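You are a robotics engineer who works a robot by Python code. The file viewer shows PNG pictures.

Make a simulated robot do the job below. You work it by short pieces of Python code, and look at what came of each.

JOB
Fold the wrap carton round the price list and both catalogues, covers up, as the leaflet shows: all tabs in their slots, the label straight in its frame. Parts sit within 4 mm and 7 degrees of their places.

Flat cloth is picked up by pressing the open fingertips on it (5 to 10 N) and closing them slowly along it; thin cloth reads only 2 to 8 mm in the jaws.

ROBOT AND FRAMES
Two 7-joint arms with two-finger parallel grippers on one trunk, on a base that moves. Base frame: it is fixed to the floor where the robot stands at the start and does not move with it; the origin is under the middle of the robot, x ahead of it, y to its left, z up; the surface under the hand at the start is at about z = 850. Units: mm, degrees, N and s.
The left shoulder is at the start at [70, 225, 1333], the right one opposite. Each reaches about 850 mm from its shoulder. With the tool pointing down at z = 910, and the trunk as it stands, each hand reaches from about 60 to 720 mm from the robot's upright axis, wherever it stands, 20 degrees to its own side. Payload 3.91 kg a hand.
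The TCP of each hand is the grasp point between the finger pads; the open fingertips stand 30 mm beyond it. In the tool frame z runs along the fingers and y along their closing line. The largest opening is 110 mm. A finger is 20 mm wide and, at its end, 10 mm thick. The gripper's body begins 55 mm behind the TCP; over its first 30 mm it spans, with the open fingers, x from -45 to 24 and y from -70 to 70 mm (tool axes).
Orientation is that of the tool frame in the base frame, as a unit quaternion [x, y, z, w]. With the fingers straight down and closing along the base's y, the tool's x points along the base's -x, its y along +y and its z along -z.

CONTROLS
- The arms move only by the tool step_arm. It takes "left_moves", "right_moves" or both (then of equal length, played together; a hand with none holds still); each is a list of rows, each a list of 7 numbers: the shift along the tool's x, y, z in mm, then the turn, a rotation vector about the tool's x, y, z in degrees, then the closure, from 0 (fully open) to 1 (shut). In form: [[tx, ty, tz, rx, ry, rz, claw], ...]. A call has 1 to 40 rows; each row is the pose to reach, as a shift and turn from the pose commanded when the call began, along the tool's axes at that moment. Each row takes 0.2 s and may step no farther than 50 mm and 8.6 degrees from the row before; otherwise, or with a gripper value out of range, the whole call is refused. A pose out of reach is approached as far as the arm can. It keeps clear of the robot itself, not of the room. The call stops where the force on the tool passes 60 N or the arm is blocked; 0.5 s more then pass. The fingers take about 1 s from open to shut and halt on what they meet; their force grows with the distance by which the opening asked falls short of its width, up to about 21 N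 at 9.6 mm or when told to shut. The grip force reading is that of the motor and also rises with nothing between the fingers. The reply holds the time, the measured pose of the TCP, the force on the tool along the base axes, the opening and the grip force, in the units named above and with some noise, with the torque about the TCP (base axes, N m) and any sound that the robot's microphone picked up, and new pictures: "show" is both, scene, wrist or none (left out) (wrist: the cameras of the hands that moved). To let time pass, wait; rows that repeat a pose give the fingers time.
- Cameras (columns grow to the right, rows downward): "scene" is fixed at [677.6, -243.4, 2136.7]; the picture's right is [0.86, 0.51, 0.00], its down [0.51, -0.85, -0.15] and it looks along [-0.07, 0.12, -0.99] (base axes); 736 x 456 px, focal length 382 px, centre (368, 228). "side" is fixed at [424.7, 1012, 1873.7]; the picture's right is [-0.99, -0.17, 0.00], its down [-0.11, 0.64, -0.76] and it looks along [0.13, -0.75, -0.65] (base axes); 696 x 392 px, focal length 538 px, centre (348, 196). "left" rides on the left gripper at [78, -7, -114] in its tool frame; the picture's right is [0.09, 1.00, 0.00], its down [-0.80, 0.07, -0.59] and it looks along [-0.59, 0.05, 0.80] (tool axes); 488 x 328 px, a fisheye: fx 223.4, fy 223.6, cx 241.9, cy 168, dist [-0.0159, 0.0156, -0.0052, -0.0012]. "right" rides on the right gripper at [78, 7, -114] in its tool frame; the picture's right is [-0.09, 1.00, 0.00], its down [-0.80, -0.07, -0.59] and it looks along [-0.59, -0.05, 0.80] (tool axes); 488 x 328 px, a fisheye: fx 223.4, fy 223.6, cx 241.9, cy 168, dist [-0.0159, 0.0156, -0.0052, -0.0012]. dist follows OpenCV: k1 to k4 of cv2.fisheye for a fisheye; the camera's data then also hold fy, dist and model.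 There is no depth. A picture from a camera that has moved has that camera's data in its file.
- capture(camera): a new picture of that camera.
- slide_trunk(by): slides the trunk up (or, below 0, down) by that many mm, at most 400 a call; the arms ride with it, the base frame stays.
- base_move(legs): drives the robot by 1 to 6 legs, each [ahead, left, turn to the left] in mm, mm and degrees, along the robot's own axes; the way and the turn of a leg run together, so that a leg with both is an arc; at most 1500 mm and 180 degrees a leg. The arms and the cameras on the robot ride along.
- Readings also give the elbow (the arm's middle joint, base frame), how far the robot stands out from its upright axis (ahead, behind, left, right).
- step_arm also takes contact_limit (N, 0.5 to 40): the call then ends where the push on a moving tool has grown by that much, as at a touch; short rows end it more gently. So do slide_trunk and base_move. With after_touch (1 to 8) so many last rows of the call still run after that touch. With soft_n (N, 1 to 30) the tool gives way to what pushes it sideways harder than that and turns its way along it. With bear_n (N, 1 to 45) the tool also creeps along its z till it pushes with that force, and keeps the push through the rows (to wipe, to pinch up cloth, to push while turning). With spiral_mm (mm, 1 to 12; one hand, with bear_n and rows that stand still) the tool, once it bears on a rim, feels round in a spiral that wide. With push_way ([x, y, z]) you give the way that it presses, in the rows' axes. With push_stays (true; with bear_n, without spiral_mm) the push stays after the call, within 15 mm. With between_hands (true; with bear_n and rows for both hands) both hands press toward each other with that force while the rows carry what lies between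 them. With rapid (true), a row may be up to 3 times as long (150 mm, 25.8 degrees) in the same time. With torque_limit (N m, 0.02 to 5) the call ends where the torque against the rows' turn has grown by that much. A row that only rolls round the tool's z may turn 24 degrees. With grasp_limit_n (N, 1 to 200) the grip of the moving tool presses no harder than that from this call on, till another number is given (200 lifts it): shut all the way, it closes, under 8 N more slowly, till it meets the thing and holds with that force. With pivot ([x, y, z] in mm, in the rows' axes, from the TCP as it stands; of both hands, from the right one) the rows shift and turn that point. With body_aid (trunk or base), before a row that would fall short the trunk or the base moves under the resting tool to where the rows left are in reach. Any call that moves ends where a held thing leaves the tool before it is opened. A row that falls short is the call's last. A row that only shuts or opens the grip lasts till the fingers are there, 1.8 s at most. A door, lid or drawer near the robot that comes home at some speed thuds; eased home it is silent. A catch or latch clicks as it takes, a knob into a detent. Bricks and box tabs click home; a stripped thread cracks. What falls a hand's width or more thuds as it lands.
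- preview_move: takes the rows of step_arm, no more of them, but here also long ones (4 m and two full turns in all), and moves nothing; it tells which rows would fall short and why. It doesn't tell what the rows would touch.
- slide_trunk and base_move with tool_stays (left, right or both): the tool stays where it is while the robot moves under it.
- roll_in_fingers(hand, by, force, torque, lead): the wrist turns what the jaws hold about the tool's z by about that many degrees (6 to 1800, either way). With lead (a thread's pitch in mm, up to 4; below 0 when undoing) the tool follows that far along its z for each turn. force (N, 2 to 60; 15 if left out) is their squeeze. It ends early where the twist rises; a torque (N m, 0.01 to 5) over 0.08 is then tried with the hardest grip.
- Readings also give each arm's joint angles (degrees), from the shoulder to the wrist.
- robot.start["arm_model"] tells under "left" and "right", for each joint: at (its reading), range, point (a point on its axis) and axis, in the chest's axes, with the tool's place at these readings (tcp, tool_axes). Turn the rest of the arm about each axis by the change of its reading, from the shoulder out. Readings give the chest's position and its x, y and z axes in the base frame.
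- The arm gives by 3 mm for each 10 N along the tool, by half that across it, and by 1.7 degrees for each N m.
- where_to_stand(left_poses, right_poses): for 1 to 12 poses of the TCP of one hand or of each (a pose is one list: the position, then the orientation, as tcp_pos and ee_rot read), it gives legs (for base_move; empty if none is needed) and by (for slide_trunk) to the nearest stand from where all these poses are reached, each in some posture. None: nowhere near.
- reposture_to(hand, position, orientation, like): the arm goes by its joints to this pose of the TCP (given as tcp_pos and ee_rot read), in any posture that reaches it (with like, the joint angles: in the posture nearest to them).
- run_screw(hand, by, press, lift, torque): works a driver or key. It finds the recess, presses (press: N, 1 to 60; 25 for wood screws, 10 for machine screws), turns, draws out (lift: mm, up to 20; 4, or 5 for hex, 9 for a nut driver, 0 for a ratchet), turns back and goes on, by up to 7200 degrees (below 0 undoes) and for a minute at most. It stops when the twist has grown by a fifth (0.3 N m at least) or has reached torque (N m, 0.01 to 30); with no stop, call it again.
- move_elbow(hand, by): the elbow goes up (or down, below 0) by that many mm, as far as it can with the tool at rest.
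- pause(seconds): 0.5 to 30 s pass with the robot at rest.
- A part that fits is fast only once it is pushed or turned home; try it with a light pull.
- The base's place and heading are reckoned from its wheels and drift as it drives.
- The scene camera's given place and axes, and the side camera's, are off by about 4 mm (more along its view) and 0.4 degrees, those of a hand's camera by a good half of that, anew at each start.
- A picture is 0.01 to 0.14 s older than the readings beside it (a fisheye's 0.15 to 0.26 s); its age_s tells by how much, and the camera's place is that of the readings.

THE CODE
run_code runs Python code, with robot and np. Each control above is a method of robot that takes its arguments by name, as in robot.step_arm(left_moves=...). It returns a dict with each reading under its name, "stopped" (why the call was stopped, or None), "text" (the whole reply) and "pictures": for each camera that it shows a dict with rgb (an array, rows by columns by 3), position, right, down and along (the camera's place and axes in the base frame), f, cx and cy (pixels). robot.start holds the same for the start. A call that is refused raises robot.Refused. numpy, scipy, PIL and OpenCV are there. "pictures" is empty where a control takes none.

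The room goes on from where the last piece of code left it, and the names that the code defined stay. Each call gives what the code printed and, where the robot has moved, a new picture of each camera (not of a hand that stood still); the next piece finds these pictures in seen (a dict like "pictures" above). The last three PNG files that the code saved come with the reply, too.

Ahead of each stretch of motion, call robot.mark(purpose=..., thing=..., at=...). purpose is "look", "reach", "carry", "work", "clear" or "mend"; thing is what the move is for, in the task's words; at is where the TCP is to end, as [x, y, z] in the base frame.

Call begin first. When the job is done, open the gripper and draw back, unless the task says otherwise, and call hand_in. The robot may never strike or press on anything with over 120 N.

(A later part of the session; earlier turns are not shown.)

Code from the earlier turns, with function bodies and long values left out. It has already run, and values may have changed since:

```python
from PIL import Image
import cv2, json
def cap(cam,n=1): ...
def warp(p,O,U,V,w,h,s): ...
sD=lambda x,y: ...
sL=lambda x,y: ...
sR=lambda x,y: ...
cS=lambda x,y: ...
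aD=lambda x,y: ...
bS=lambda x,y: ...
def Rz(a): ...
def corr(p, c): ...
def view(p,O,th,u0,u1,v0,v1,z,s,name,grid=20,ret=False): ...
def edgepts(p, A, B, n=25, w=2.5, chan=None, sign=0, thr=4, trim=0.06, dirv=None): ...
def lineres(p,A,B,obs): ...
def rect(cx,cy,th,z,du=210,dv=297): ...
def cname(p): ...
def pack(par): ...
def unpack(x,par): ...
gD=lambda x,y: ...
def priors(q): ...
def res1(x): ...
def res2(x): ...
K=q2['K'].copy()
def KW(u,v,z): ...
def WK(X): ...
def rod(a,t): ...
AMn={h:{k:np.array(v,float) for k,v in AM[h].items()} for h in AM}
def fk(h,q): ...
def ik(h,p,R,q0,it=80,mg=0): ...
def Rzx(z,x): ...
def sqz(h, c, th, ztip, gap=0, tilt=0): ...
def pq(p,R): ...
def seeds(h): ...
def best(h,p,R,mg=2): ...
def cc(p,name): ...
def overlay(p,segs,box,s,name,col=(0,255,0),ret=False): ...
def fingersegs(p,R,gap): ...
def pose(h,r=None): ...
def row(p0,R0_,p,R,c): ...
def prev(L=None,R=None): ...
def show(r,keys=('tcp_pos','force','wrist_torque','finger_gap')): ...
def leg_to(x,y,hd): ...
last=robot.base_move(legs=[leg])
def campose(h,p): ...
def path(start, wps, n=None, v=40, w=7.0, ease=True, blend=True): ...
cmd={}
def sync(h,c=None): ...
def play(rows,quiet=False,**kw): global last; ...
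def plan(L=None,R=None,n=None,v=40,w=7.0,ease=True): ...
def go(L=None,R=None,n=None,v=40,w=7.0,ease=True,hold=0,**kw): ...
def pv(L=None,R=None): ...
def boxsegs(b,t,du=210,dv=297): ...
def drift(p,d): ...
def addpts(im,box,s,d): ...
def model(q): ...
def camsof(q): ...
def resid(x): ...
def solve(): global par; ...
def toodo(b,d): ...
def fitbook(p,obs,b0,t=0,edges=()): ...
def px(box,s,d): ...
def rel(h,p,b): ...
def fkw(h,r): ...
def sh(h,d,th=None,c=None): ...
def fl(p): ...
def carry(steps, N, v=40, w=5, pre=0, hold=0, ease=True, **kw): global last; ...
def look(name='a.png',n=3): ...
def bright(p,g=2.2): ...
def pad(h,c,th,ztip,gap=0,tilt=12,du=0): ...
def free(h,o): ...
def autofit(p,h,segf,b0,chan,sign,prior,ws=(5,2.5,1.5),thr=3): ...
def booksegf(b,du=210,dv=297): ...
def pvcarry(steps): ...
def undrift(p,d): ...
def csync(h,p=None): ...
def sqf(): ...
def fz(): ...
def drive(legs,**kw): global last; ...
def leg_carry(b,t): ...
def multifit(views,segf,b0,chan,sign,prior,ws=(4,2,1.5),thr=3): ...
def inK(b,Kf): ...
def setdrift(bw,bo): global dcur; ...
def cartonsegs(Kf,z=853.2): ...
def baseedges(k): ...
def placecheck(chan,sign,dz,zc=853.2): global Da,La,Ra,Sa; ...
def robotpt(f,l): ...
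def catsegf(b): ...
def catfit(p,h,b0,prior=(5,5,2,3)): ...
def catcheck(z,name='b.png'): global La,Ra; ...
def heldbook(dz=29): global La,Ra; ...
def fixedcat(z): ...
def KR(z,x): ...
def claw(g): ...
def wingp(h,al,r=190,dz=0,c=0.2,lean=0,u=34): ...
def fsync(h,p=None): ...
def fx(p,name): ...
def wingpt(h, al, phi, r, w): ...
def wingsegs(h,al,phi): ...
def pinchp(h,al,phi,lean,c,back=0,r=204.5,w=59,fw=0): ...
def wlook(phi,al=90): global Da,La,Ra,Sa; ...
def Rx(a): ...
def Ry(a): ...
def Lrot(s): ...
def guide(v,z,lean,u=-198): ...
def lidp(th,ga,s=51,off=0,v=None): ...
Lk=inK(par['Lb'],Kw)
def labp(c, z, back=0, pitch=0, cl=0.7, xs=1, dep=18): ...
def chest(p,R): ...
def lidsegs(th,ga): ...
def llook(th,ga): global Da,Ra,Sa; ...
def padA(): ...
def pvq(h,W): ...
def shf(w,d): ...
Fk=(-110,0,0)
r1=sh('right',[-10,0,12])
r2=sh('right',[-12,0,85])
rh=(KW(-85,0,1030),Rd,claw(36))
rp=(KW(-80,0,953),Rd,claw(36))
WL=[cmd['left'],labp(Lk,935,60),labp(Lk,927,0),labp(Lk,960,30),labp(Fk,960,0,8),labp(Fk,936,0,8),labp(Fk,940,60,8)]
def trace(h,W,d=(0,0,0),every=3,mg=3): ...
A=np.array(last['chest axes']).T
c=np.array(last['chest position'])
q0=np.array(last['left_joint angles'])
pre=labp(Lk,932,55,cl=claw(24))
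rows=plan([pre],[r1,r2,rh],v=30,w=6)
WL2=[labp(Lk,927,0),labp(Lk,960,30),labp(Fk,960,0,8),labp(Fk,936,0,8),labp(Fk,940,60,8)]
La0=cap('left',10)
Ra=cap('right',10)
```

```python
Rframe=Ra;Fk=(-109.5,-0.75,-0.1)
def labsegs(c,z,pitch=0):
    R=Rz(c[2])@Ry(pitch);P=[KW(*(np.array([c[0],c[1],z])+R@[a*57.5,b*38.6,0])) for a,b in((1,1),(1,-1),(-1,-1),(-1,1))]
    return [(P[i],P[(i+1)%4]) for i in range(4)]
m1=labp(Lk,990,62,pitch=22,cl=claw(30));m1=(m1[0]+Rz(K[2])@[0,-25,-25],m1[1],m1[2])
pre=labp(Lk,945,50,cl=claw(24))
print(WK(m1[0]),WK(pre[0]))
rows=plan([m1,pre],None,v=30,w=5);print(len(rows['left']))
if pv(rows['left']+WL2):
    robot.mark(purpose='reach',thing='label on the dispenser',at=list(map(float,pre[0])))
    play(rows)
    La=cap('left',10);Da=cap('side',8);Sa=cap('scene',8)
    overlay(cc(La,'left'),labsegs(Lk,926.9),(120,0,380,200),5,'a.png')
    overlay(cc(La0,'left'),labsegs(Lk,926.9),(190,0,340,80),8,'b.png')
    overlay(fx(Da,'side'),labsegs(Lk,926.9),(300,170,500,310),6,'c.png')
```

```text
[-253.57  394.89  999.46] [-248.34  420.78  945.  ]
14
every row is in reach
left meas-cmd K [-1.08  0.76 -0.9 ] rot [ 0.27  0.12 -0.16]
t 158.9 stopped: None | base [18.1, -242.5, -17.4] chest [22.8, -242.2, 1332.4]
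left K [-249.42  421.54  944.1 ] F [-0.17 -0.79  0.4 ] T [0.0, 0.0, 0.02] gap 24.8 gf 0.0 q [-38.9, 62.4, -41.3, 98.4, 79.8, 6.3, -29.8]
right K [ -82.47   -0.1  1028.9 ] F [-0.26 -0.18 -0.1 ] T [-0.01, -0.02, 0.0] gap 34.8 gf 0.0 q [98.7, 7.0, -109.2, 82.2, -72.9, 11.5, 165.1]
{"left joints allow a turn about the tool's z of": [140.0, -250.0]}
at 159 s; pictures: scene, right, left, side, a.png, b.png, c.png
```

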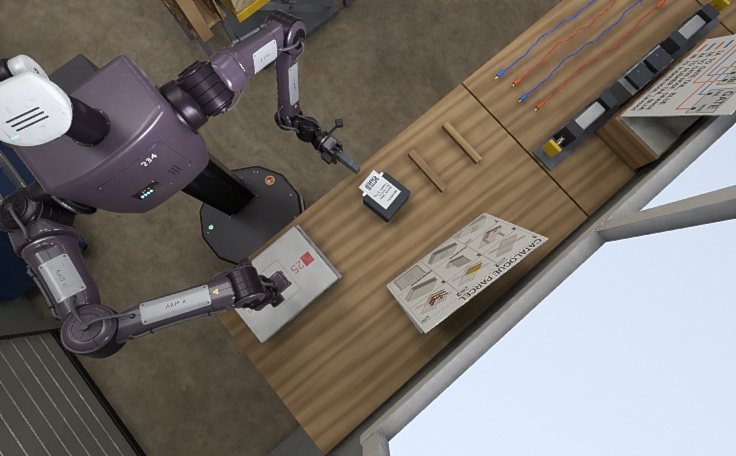

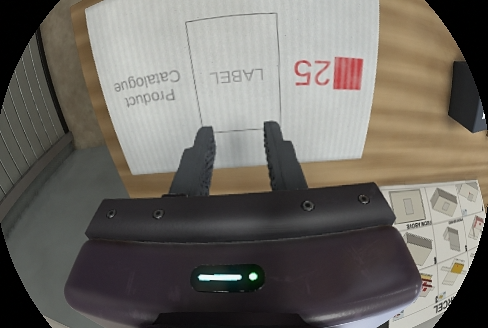

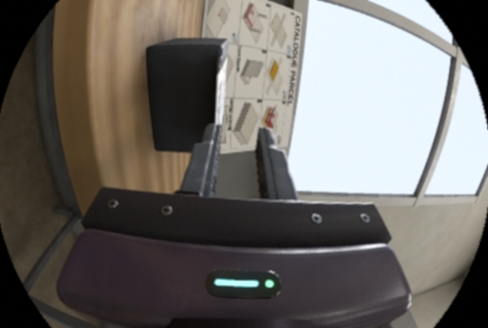

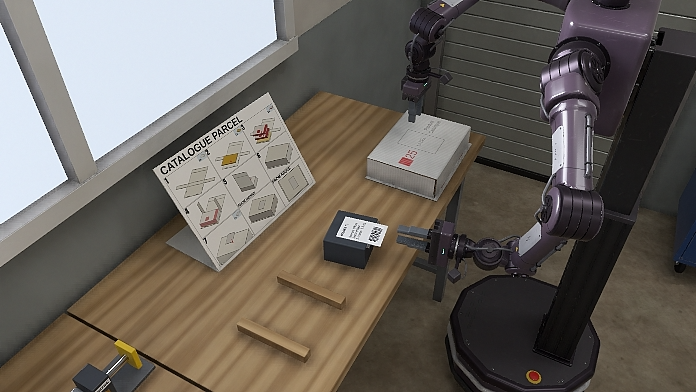

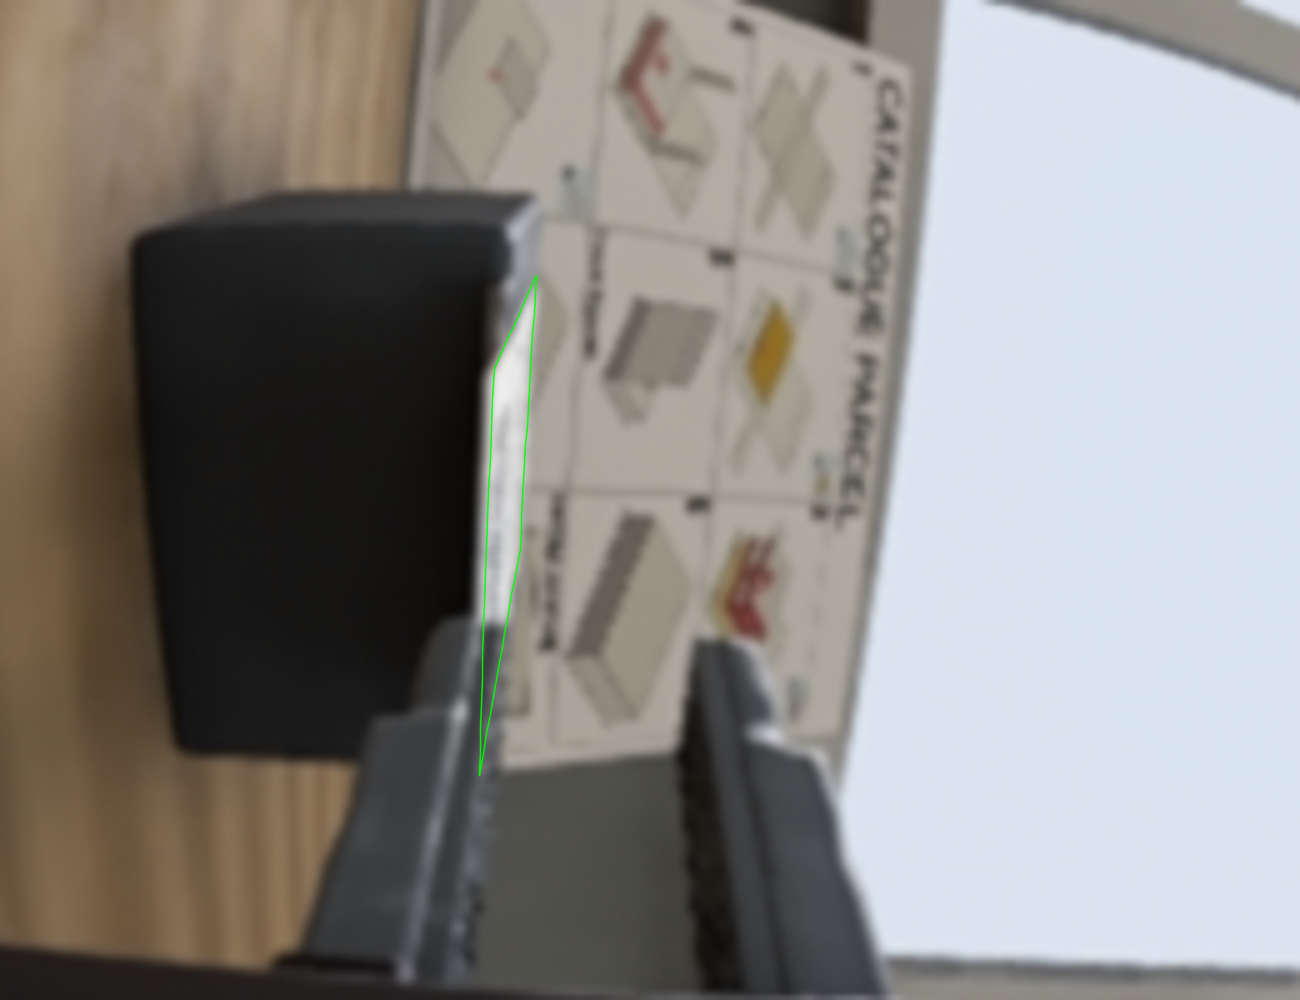

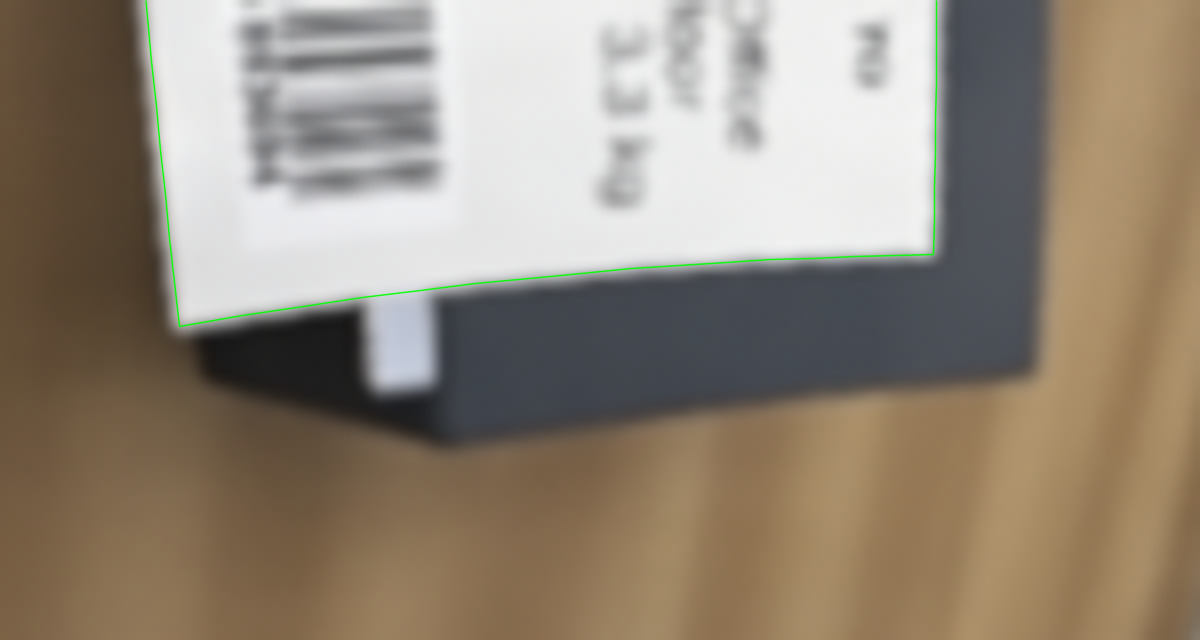

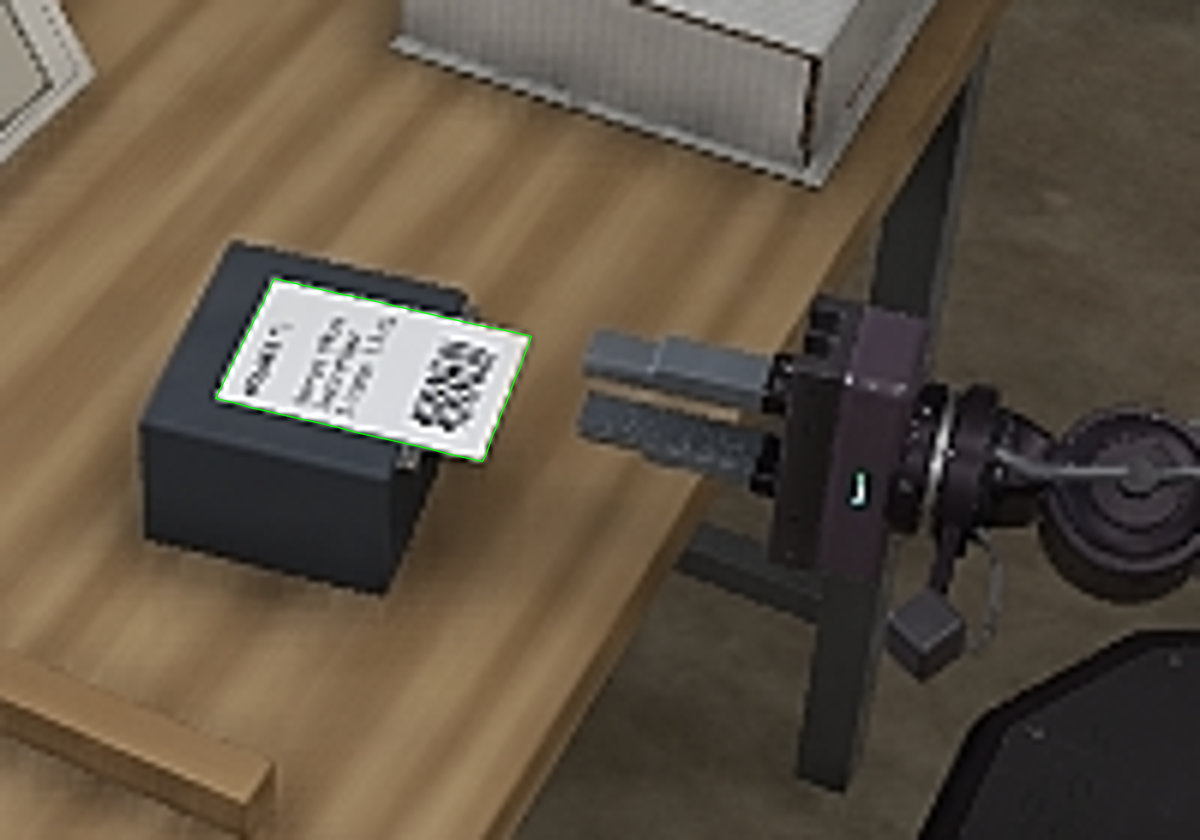

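```python
print('cam-cmd',Rz(K[2]).T@(campose('left',La)[0]-cmd['left'][0]))
g1=labp(Lk,928.5,26,cl=claw(22));g=labp(Lk,926.8,0,cl=claw(18))
robot.mark(purpose='reach',thing='label on the dispenser',at=list(map(float,g[0])))
go(L=[g1,g],v=12)
La=cap('left',10);Da=cap('side',8)
print('cam-cmd',Rz(K[2]).T@(campose('left',La)[0]-cmd['left'][0]))
overlay(cc(La,'left'),labsegs(Lk,926.3),(150,0,350,200),5,'a.png')
overlay(cc(La,'left'),[],(150,0,350,200),5,'b.png')
overlay(fx(Da,'side'),labsegs(Lk,926.9),(300,170,500,310),6,'c.png')
```

```text
cam-cmd [-1.27 -0.39  1.01]
left meas-cmd K [-1.1   0.96 -1.  ] rot [-0.07  0.04 -0.04]
t 160.8 stopped: None | base [18.1, -242.5, -17.4] chest [22.8, -242.2, 1332.4]
left K [-200.16  430.16  925.8 ] F [-0.92 -0.08  0.2 ] T [-0.01, -0.01, 0.03] gap 17.4 gf 0.0 q [-33.7, 56.8, -34.7, 92.9, 68.5, 7.9, -30.2]
right K [ -82.78   -0.1  1028.9 ] F [-0.07 -0.44  0.  ] T [0.0, 0.01, 0.02] gap 34.8 gf 0.0 q [98.7, 7.0, -109.2, 82.3, -72.9, 11.5, 165.1]
{"left joints allow a turn about the tool's z of": [140.0, -260.0]}
cam-cmd [-0.73 -0.6  -0.99]
at 161 s; pictures: scene, left, side, a.png, b.png, c.png
```

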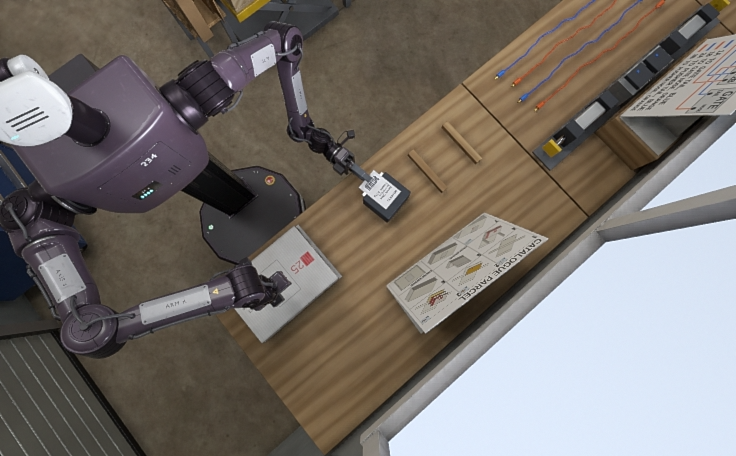

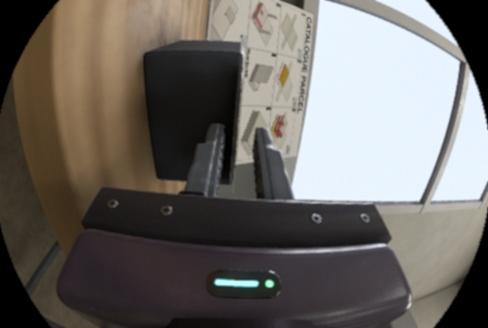

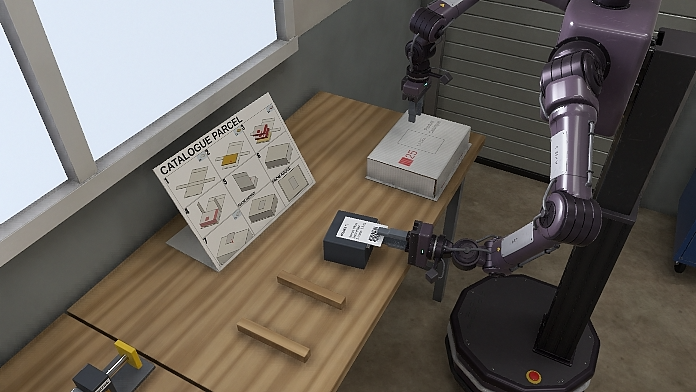

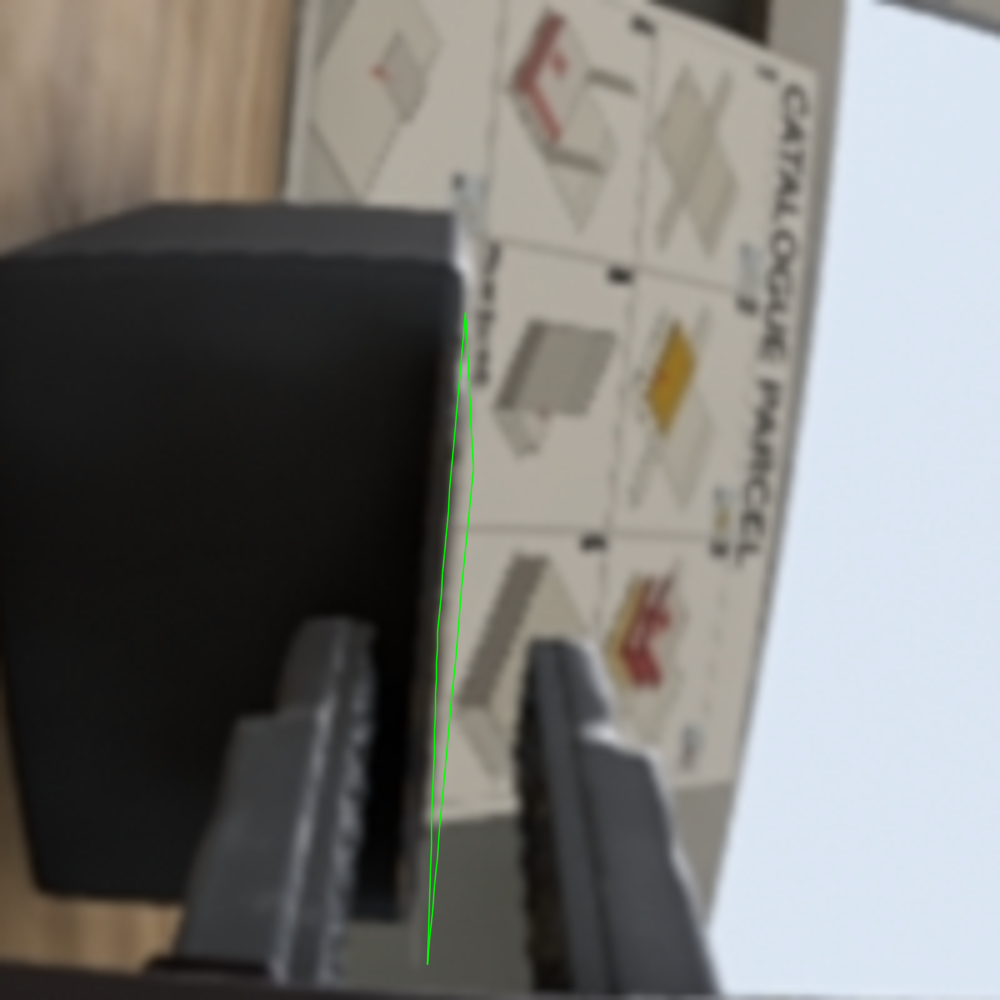

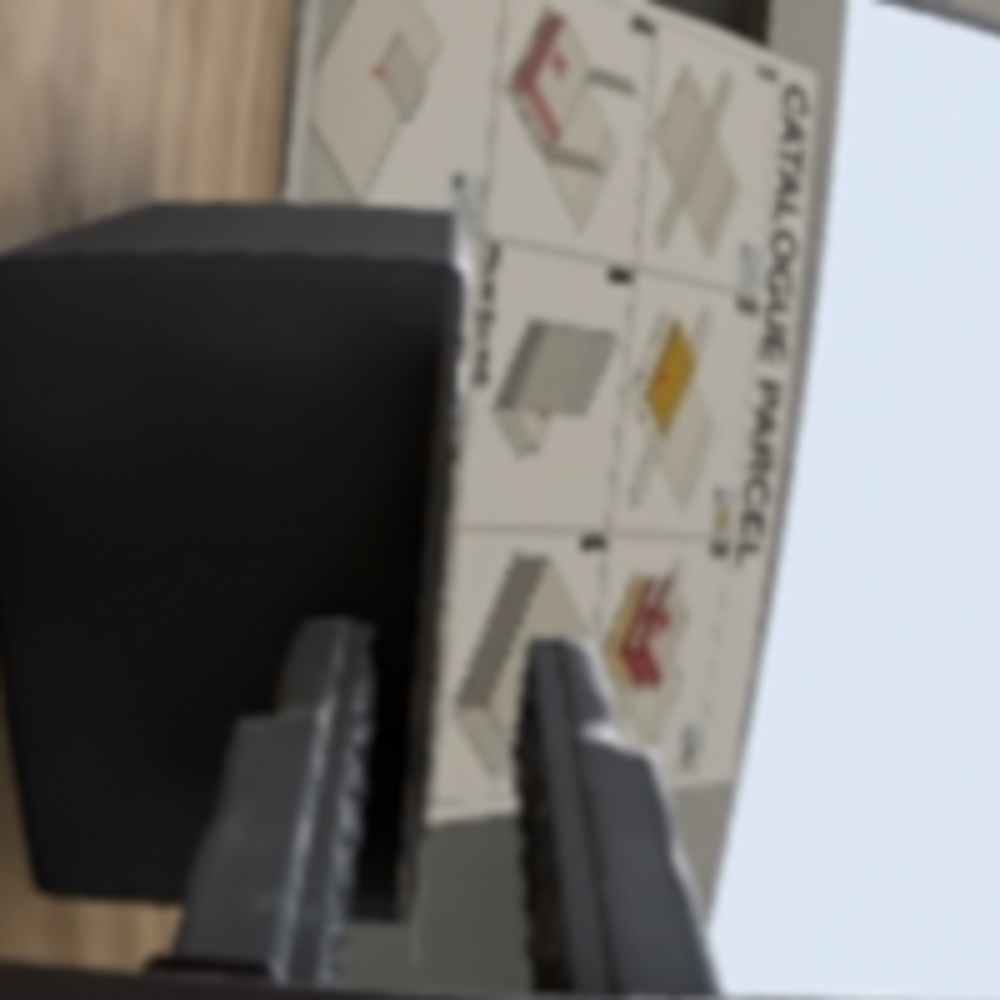

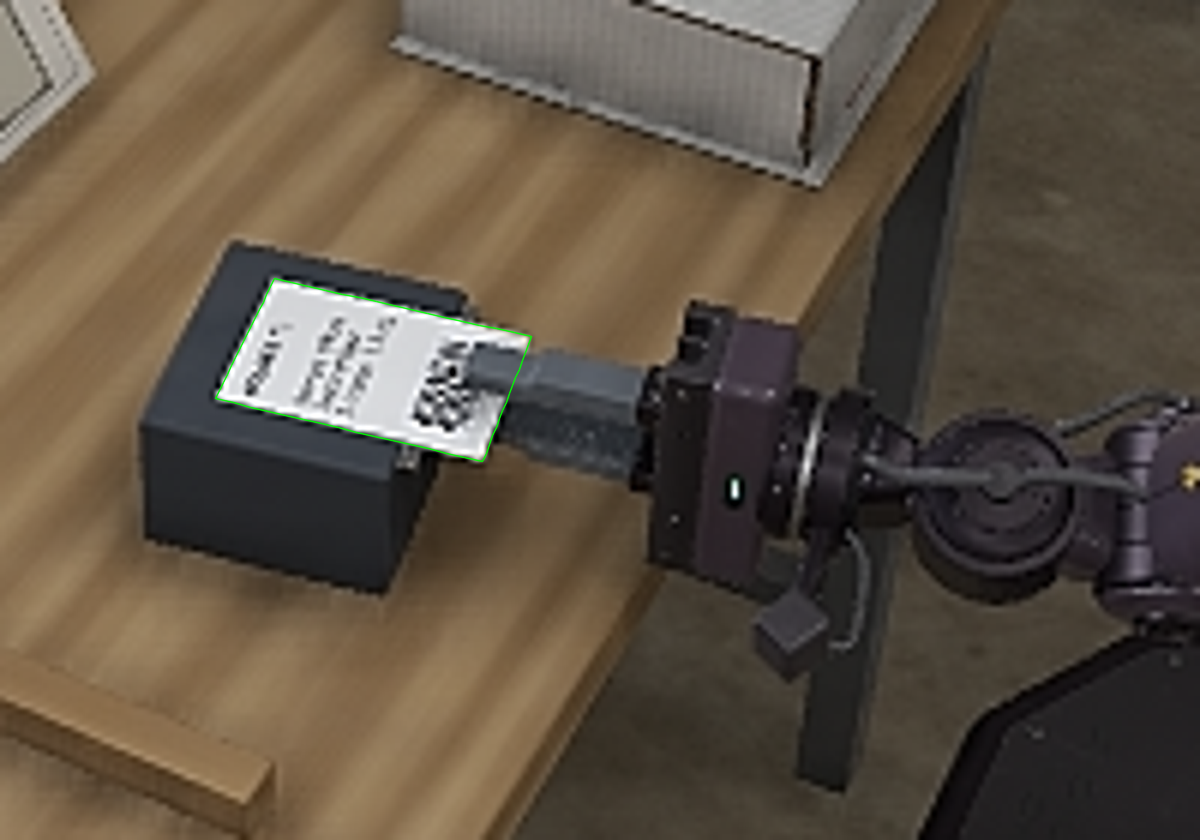

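```python
w=sh('left',[0,0,0],c=1)
robot.mark(purpose='reach',thing='label on the dispenser',at=list(map(float,w[0])))
play({'left':[w]},grasp_limit_n=200)
La=cap('left',10);Da=cap('side',8)
print('cam-cmd',Rz(K[2]).T@(campose('left',La)[0]-cmd['left'][0]))
Gp=campose('left',La)
overlay(cc(La,'left'),[],(150,0,350,200),5,'b.png')
overlay(fx(Da,'side'),labsegs(Lk,926.9),(300,170,500,310),6,'c.png')
```

```text
left meas-cmd K [-1.24  0.4  -1.  ] rot [ 0.02  0.18 -0.04]
t 161.4 stopped: None | base [18.1, -242.5, -17.4] chest [23.0, -242.2, 1332.4]
left K [-200.3   429.59  925.8 ] F [-0.1   1.33  0.4 ] T [0.0, 0.01, 0.03] gap 0.2 gf 21.2 q [-33.8, 56.8, -34.8, 93.0, 68.5, 7.8, -30.3]
right K [ -82.59   -0.04 1028.9 ] F [1.36 0.   0.2 ] T [-0.01, 0.04, 0.0] gap 34.8 gf 0.2 q [98.7, 7.0, -109.2, 82.3, -72.9, 11.5, 165.2]
{'left_mean force': [0.27, -0.2, -0.19], 'right_mean force': [-0.25, -0.13, 0.03], "left joints allow a turn about the tool's z of": [140.0, -260.0]}
cam-cmd [-0.88 -1.04 -1.06]
at 161 s; pictures: scene, left, side, b.png, c.png
```

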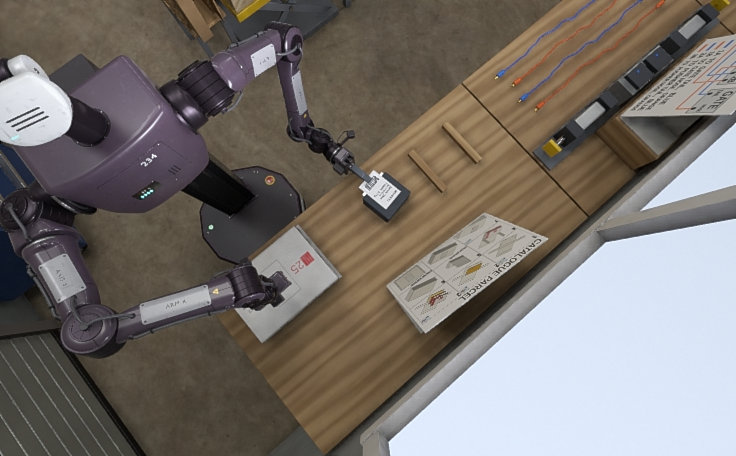

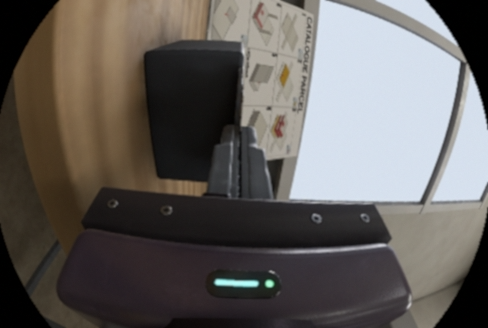

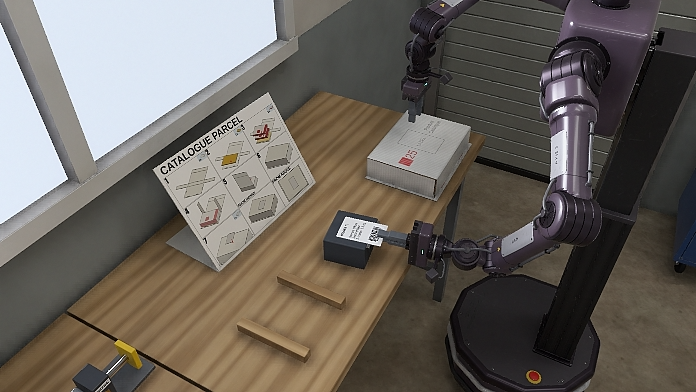

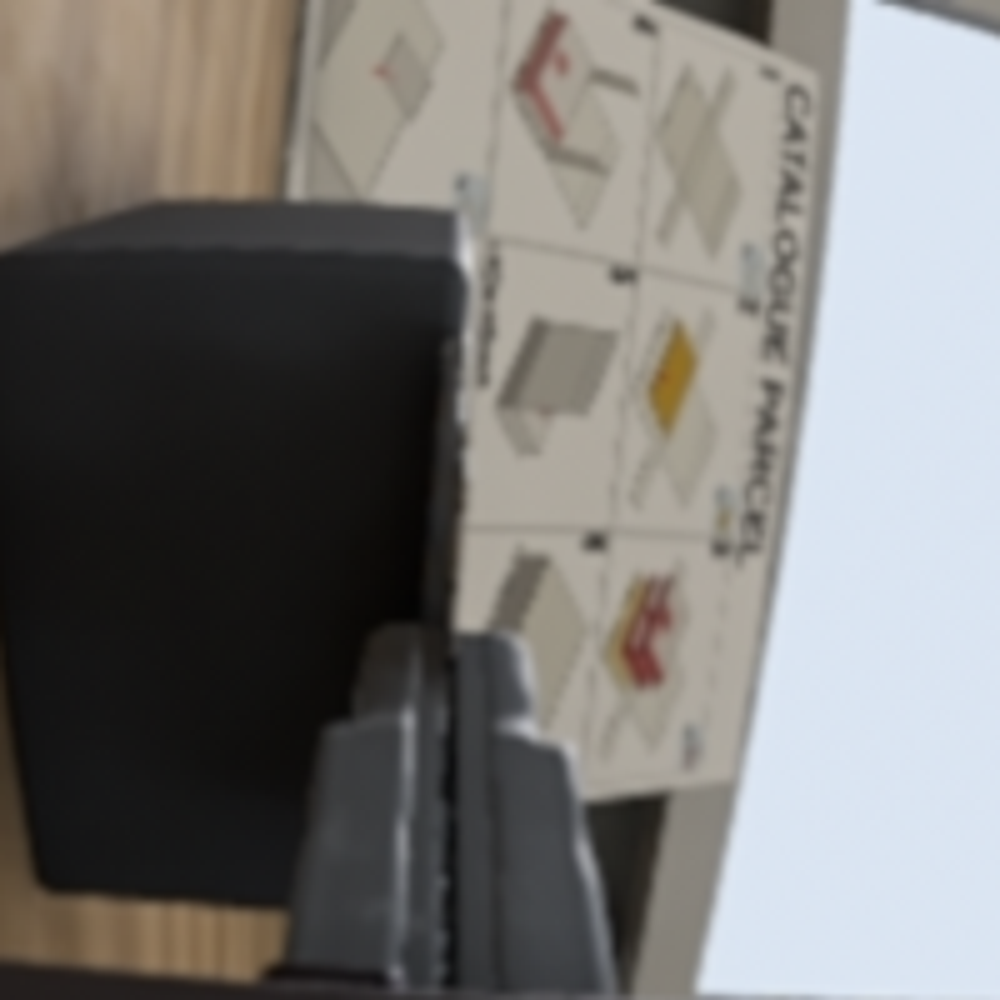

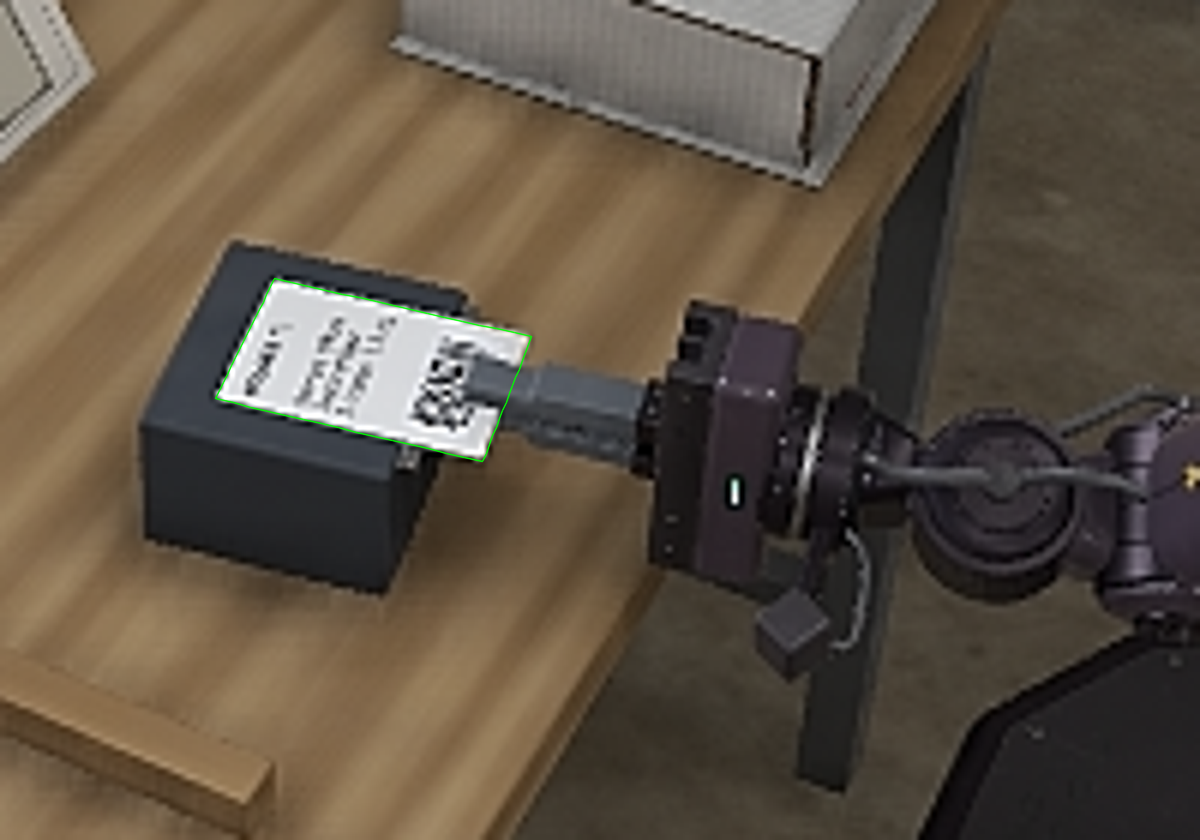

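```python
w1=labp(Lk,934,8,cl=1);w2=labp(Lk,958,18,cl=1)
robot.mark(purpose='carry',thing='label',at=list(map(float,w2[0])))
go(L=[w1,w2],v=6,contact_limit=12)
La=cap('left',10);Da=cap('side',8)
def labnow(p=None):
    P,R=campose('left',p or La);T=R@Gp[1].T
    return [(P+T@(a-Gp[0]),P+T@(b-Gp[0])) for a,b in labsegs(Lk,926.2)]
overlay(cc(La,'left'),labnow(),(150,0,350,200),5,'a.png')
overlay(cc(La,'left'),[],(150,0,350,200),5,'b.png')
overlay(fx(Da,'side'),labnow(),(300,170,500,310),6,'c.png')
```

```text
left meas-cmd K [-2.63 -1.06 -0.8 ] rot [ 0.02  0.18 -0.04]
t 163.4 stopped: None | base [18.1, -242.5, -17.4] chest [22.8, -242.1, 1332.5]
left K [-219.43  425.11  957.2 ] F [ 0.05 -0.82  1.  ] T [0.01, -0.04, 0.01] gap 0.2 gf 21.2 q [-43.0, 61.2, -29.7, 101.4, 71.3, 6.4, -32.0]
right K [ -82.72    0.03 1028.8 ] F [-0.3   0.64  0.7 ] T [0.01, -0.02, -0.02] gap 34.8 gf 0.1 q [98.7, 7.0, -109.2, 82.3, -72.9, 11.5, 165.1]
{"left joints allow a turn about the tool's z of": [140.0, -250.0]}
at 163 s; pictures: scene, left, side, a.png, b.png, c.png
```

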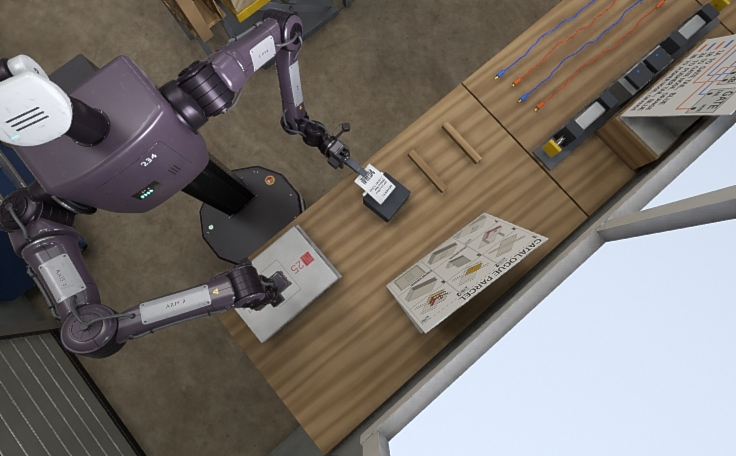

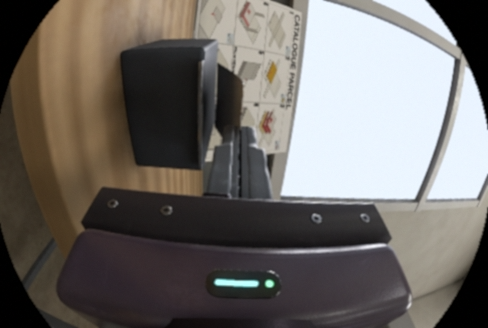

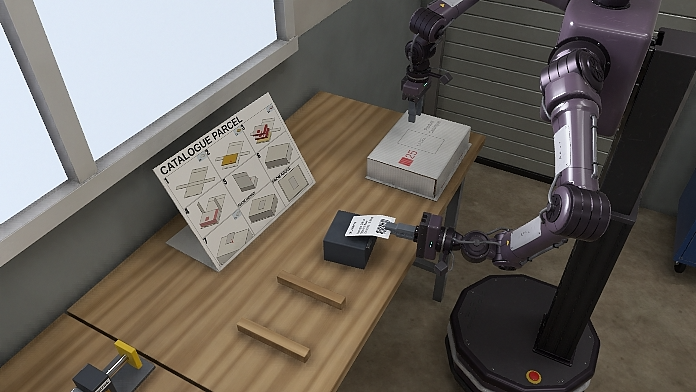

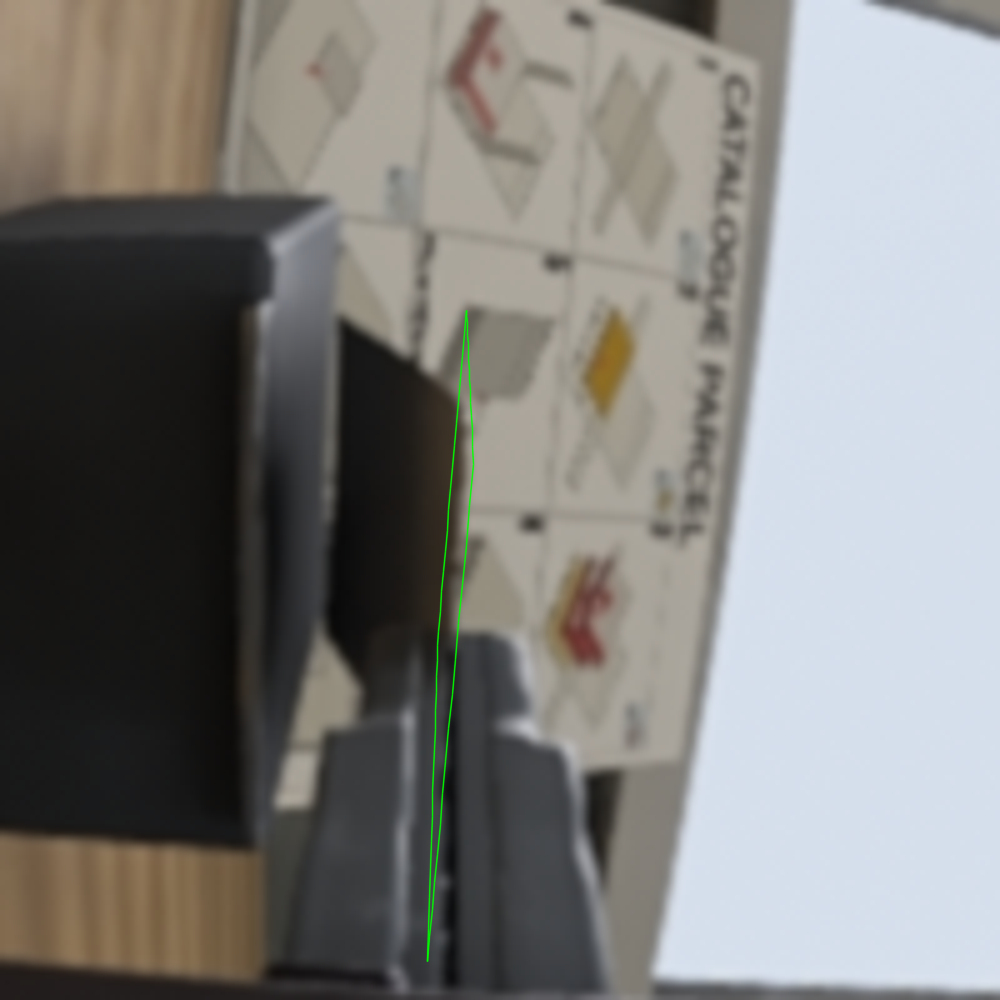

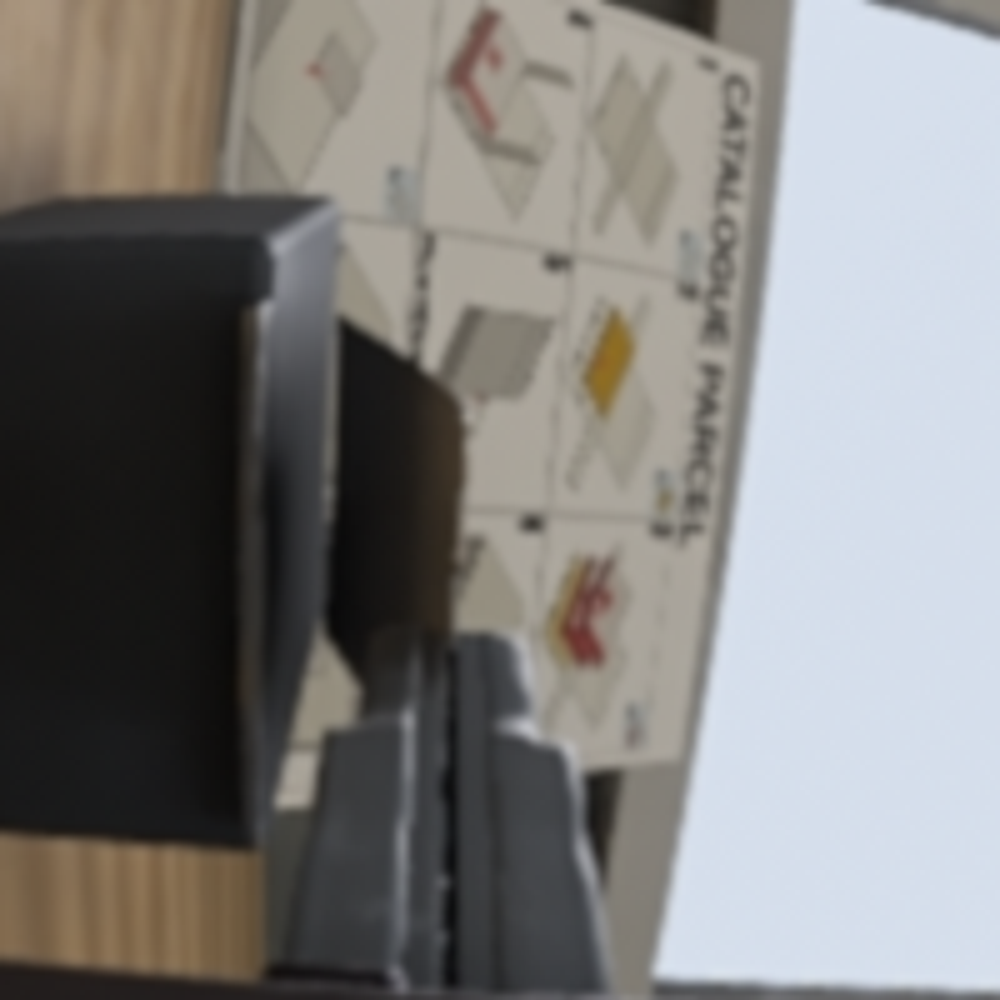

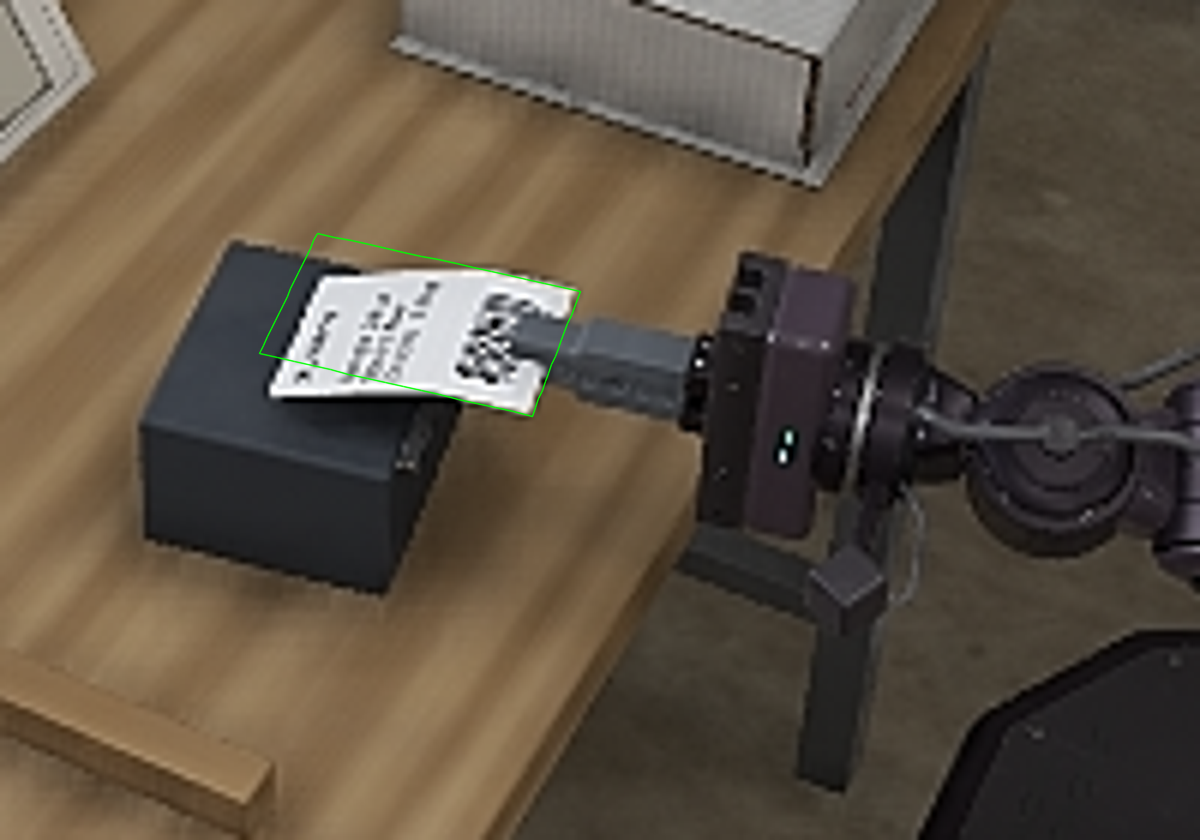

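```python
def prof(p,x,name,gain=1.0,ret=False,s=8):
    P,R=campose('left',La)
    im=warp(p,P+R@[x,20,0],R@[0,0,1],R@[0,-1,0],140,70,s).copy()
    im=np.clip(im.astype(float)*gain,0,255).astype(np.uint8);ov=im.copy()
    for z in range(0,140,10): cv2.line(ov,(z*s,0),(z*s,800),(0,255,255),1)
    for y in range(20,-50,-10): cv2.line(ov,(0,(20-y)*s),(1400,(20-y)*s),(0,255,255),1)
    im=cv2.addWeighted(im,0.7,ov,0.3,0)
    for z in range(0,140,10): cv2.putText(im,str(z),(z*s+2,12),0,0.45,(255,0,0),1)
    for y in range(20,-50,-10): cv2.putText(im,str(y),(2,(20-y)*s+12),0,0.45,(255,0,0),1)
    if ret: return im
    Image.fromarray(im).save(name)
print([Gp[1].T@(a-Gp[0]) for a,b in labsegs(Lk,926.2)])
Da=cap('side',16)
prof(cc(La,'left'),39.5,'a.png',1.6)
Image.fromarray(np.vstack([prof(fx(Da,'side'),39.5,'',ret=True),prof(fx(Da,'side'),-37.7,'',ret=True)])).save('b.png')
```

```text
[array([ 39.6 ,   0.51, 128.01]), array([-37.6 ,   0.6 , 128.08]), array([-37.71,   0.51,  13.08]), array([39.49,  0.43, 13.01])]
at 163 s; pictures: a.png, b.png
```

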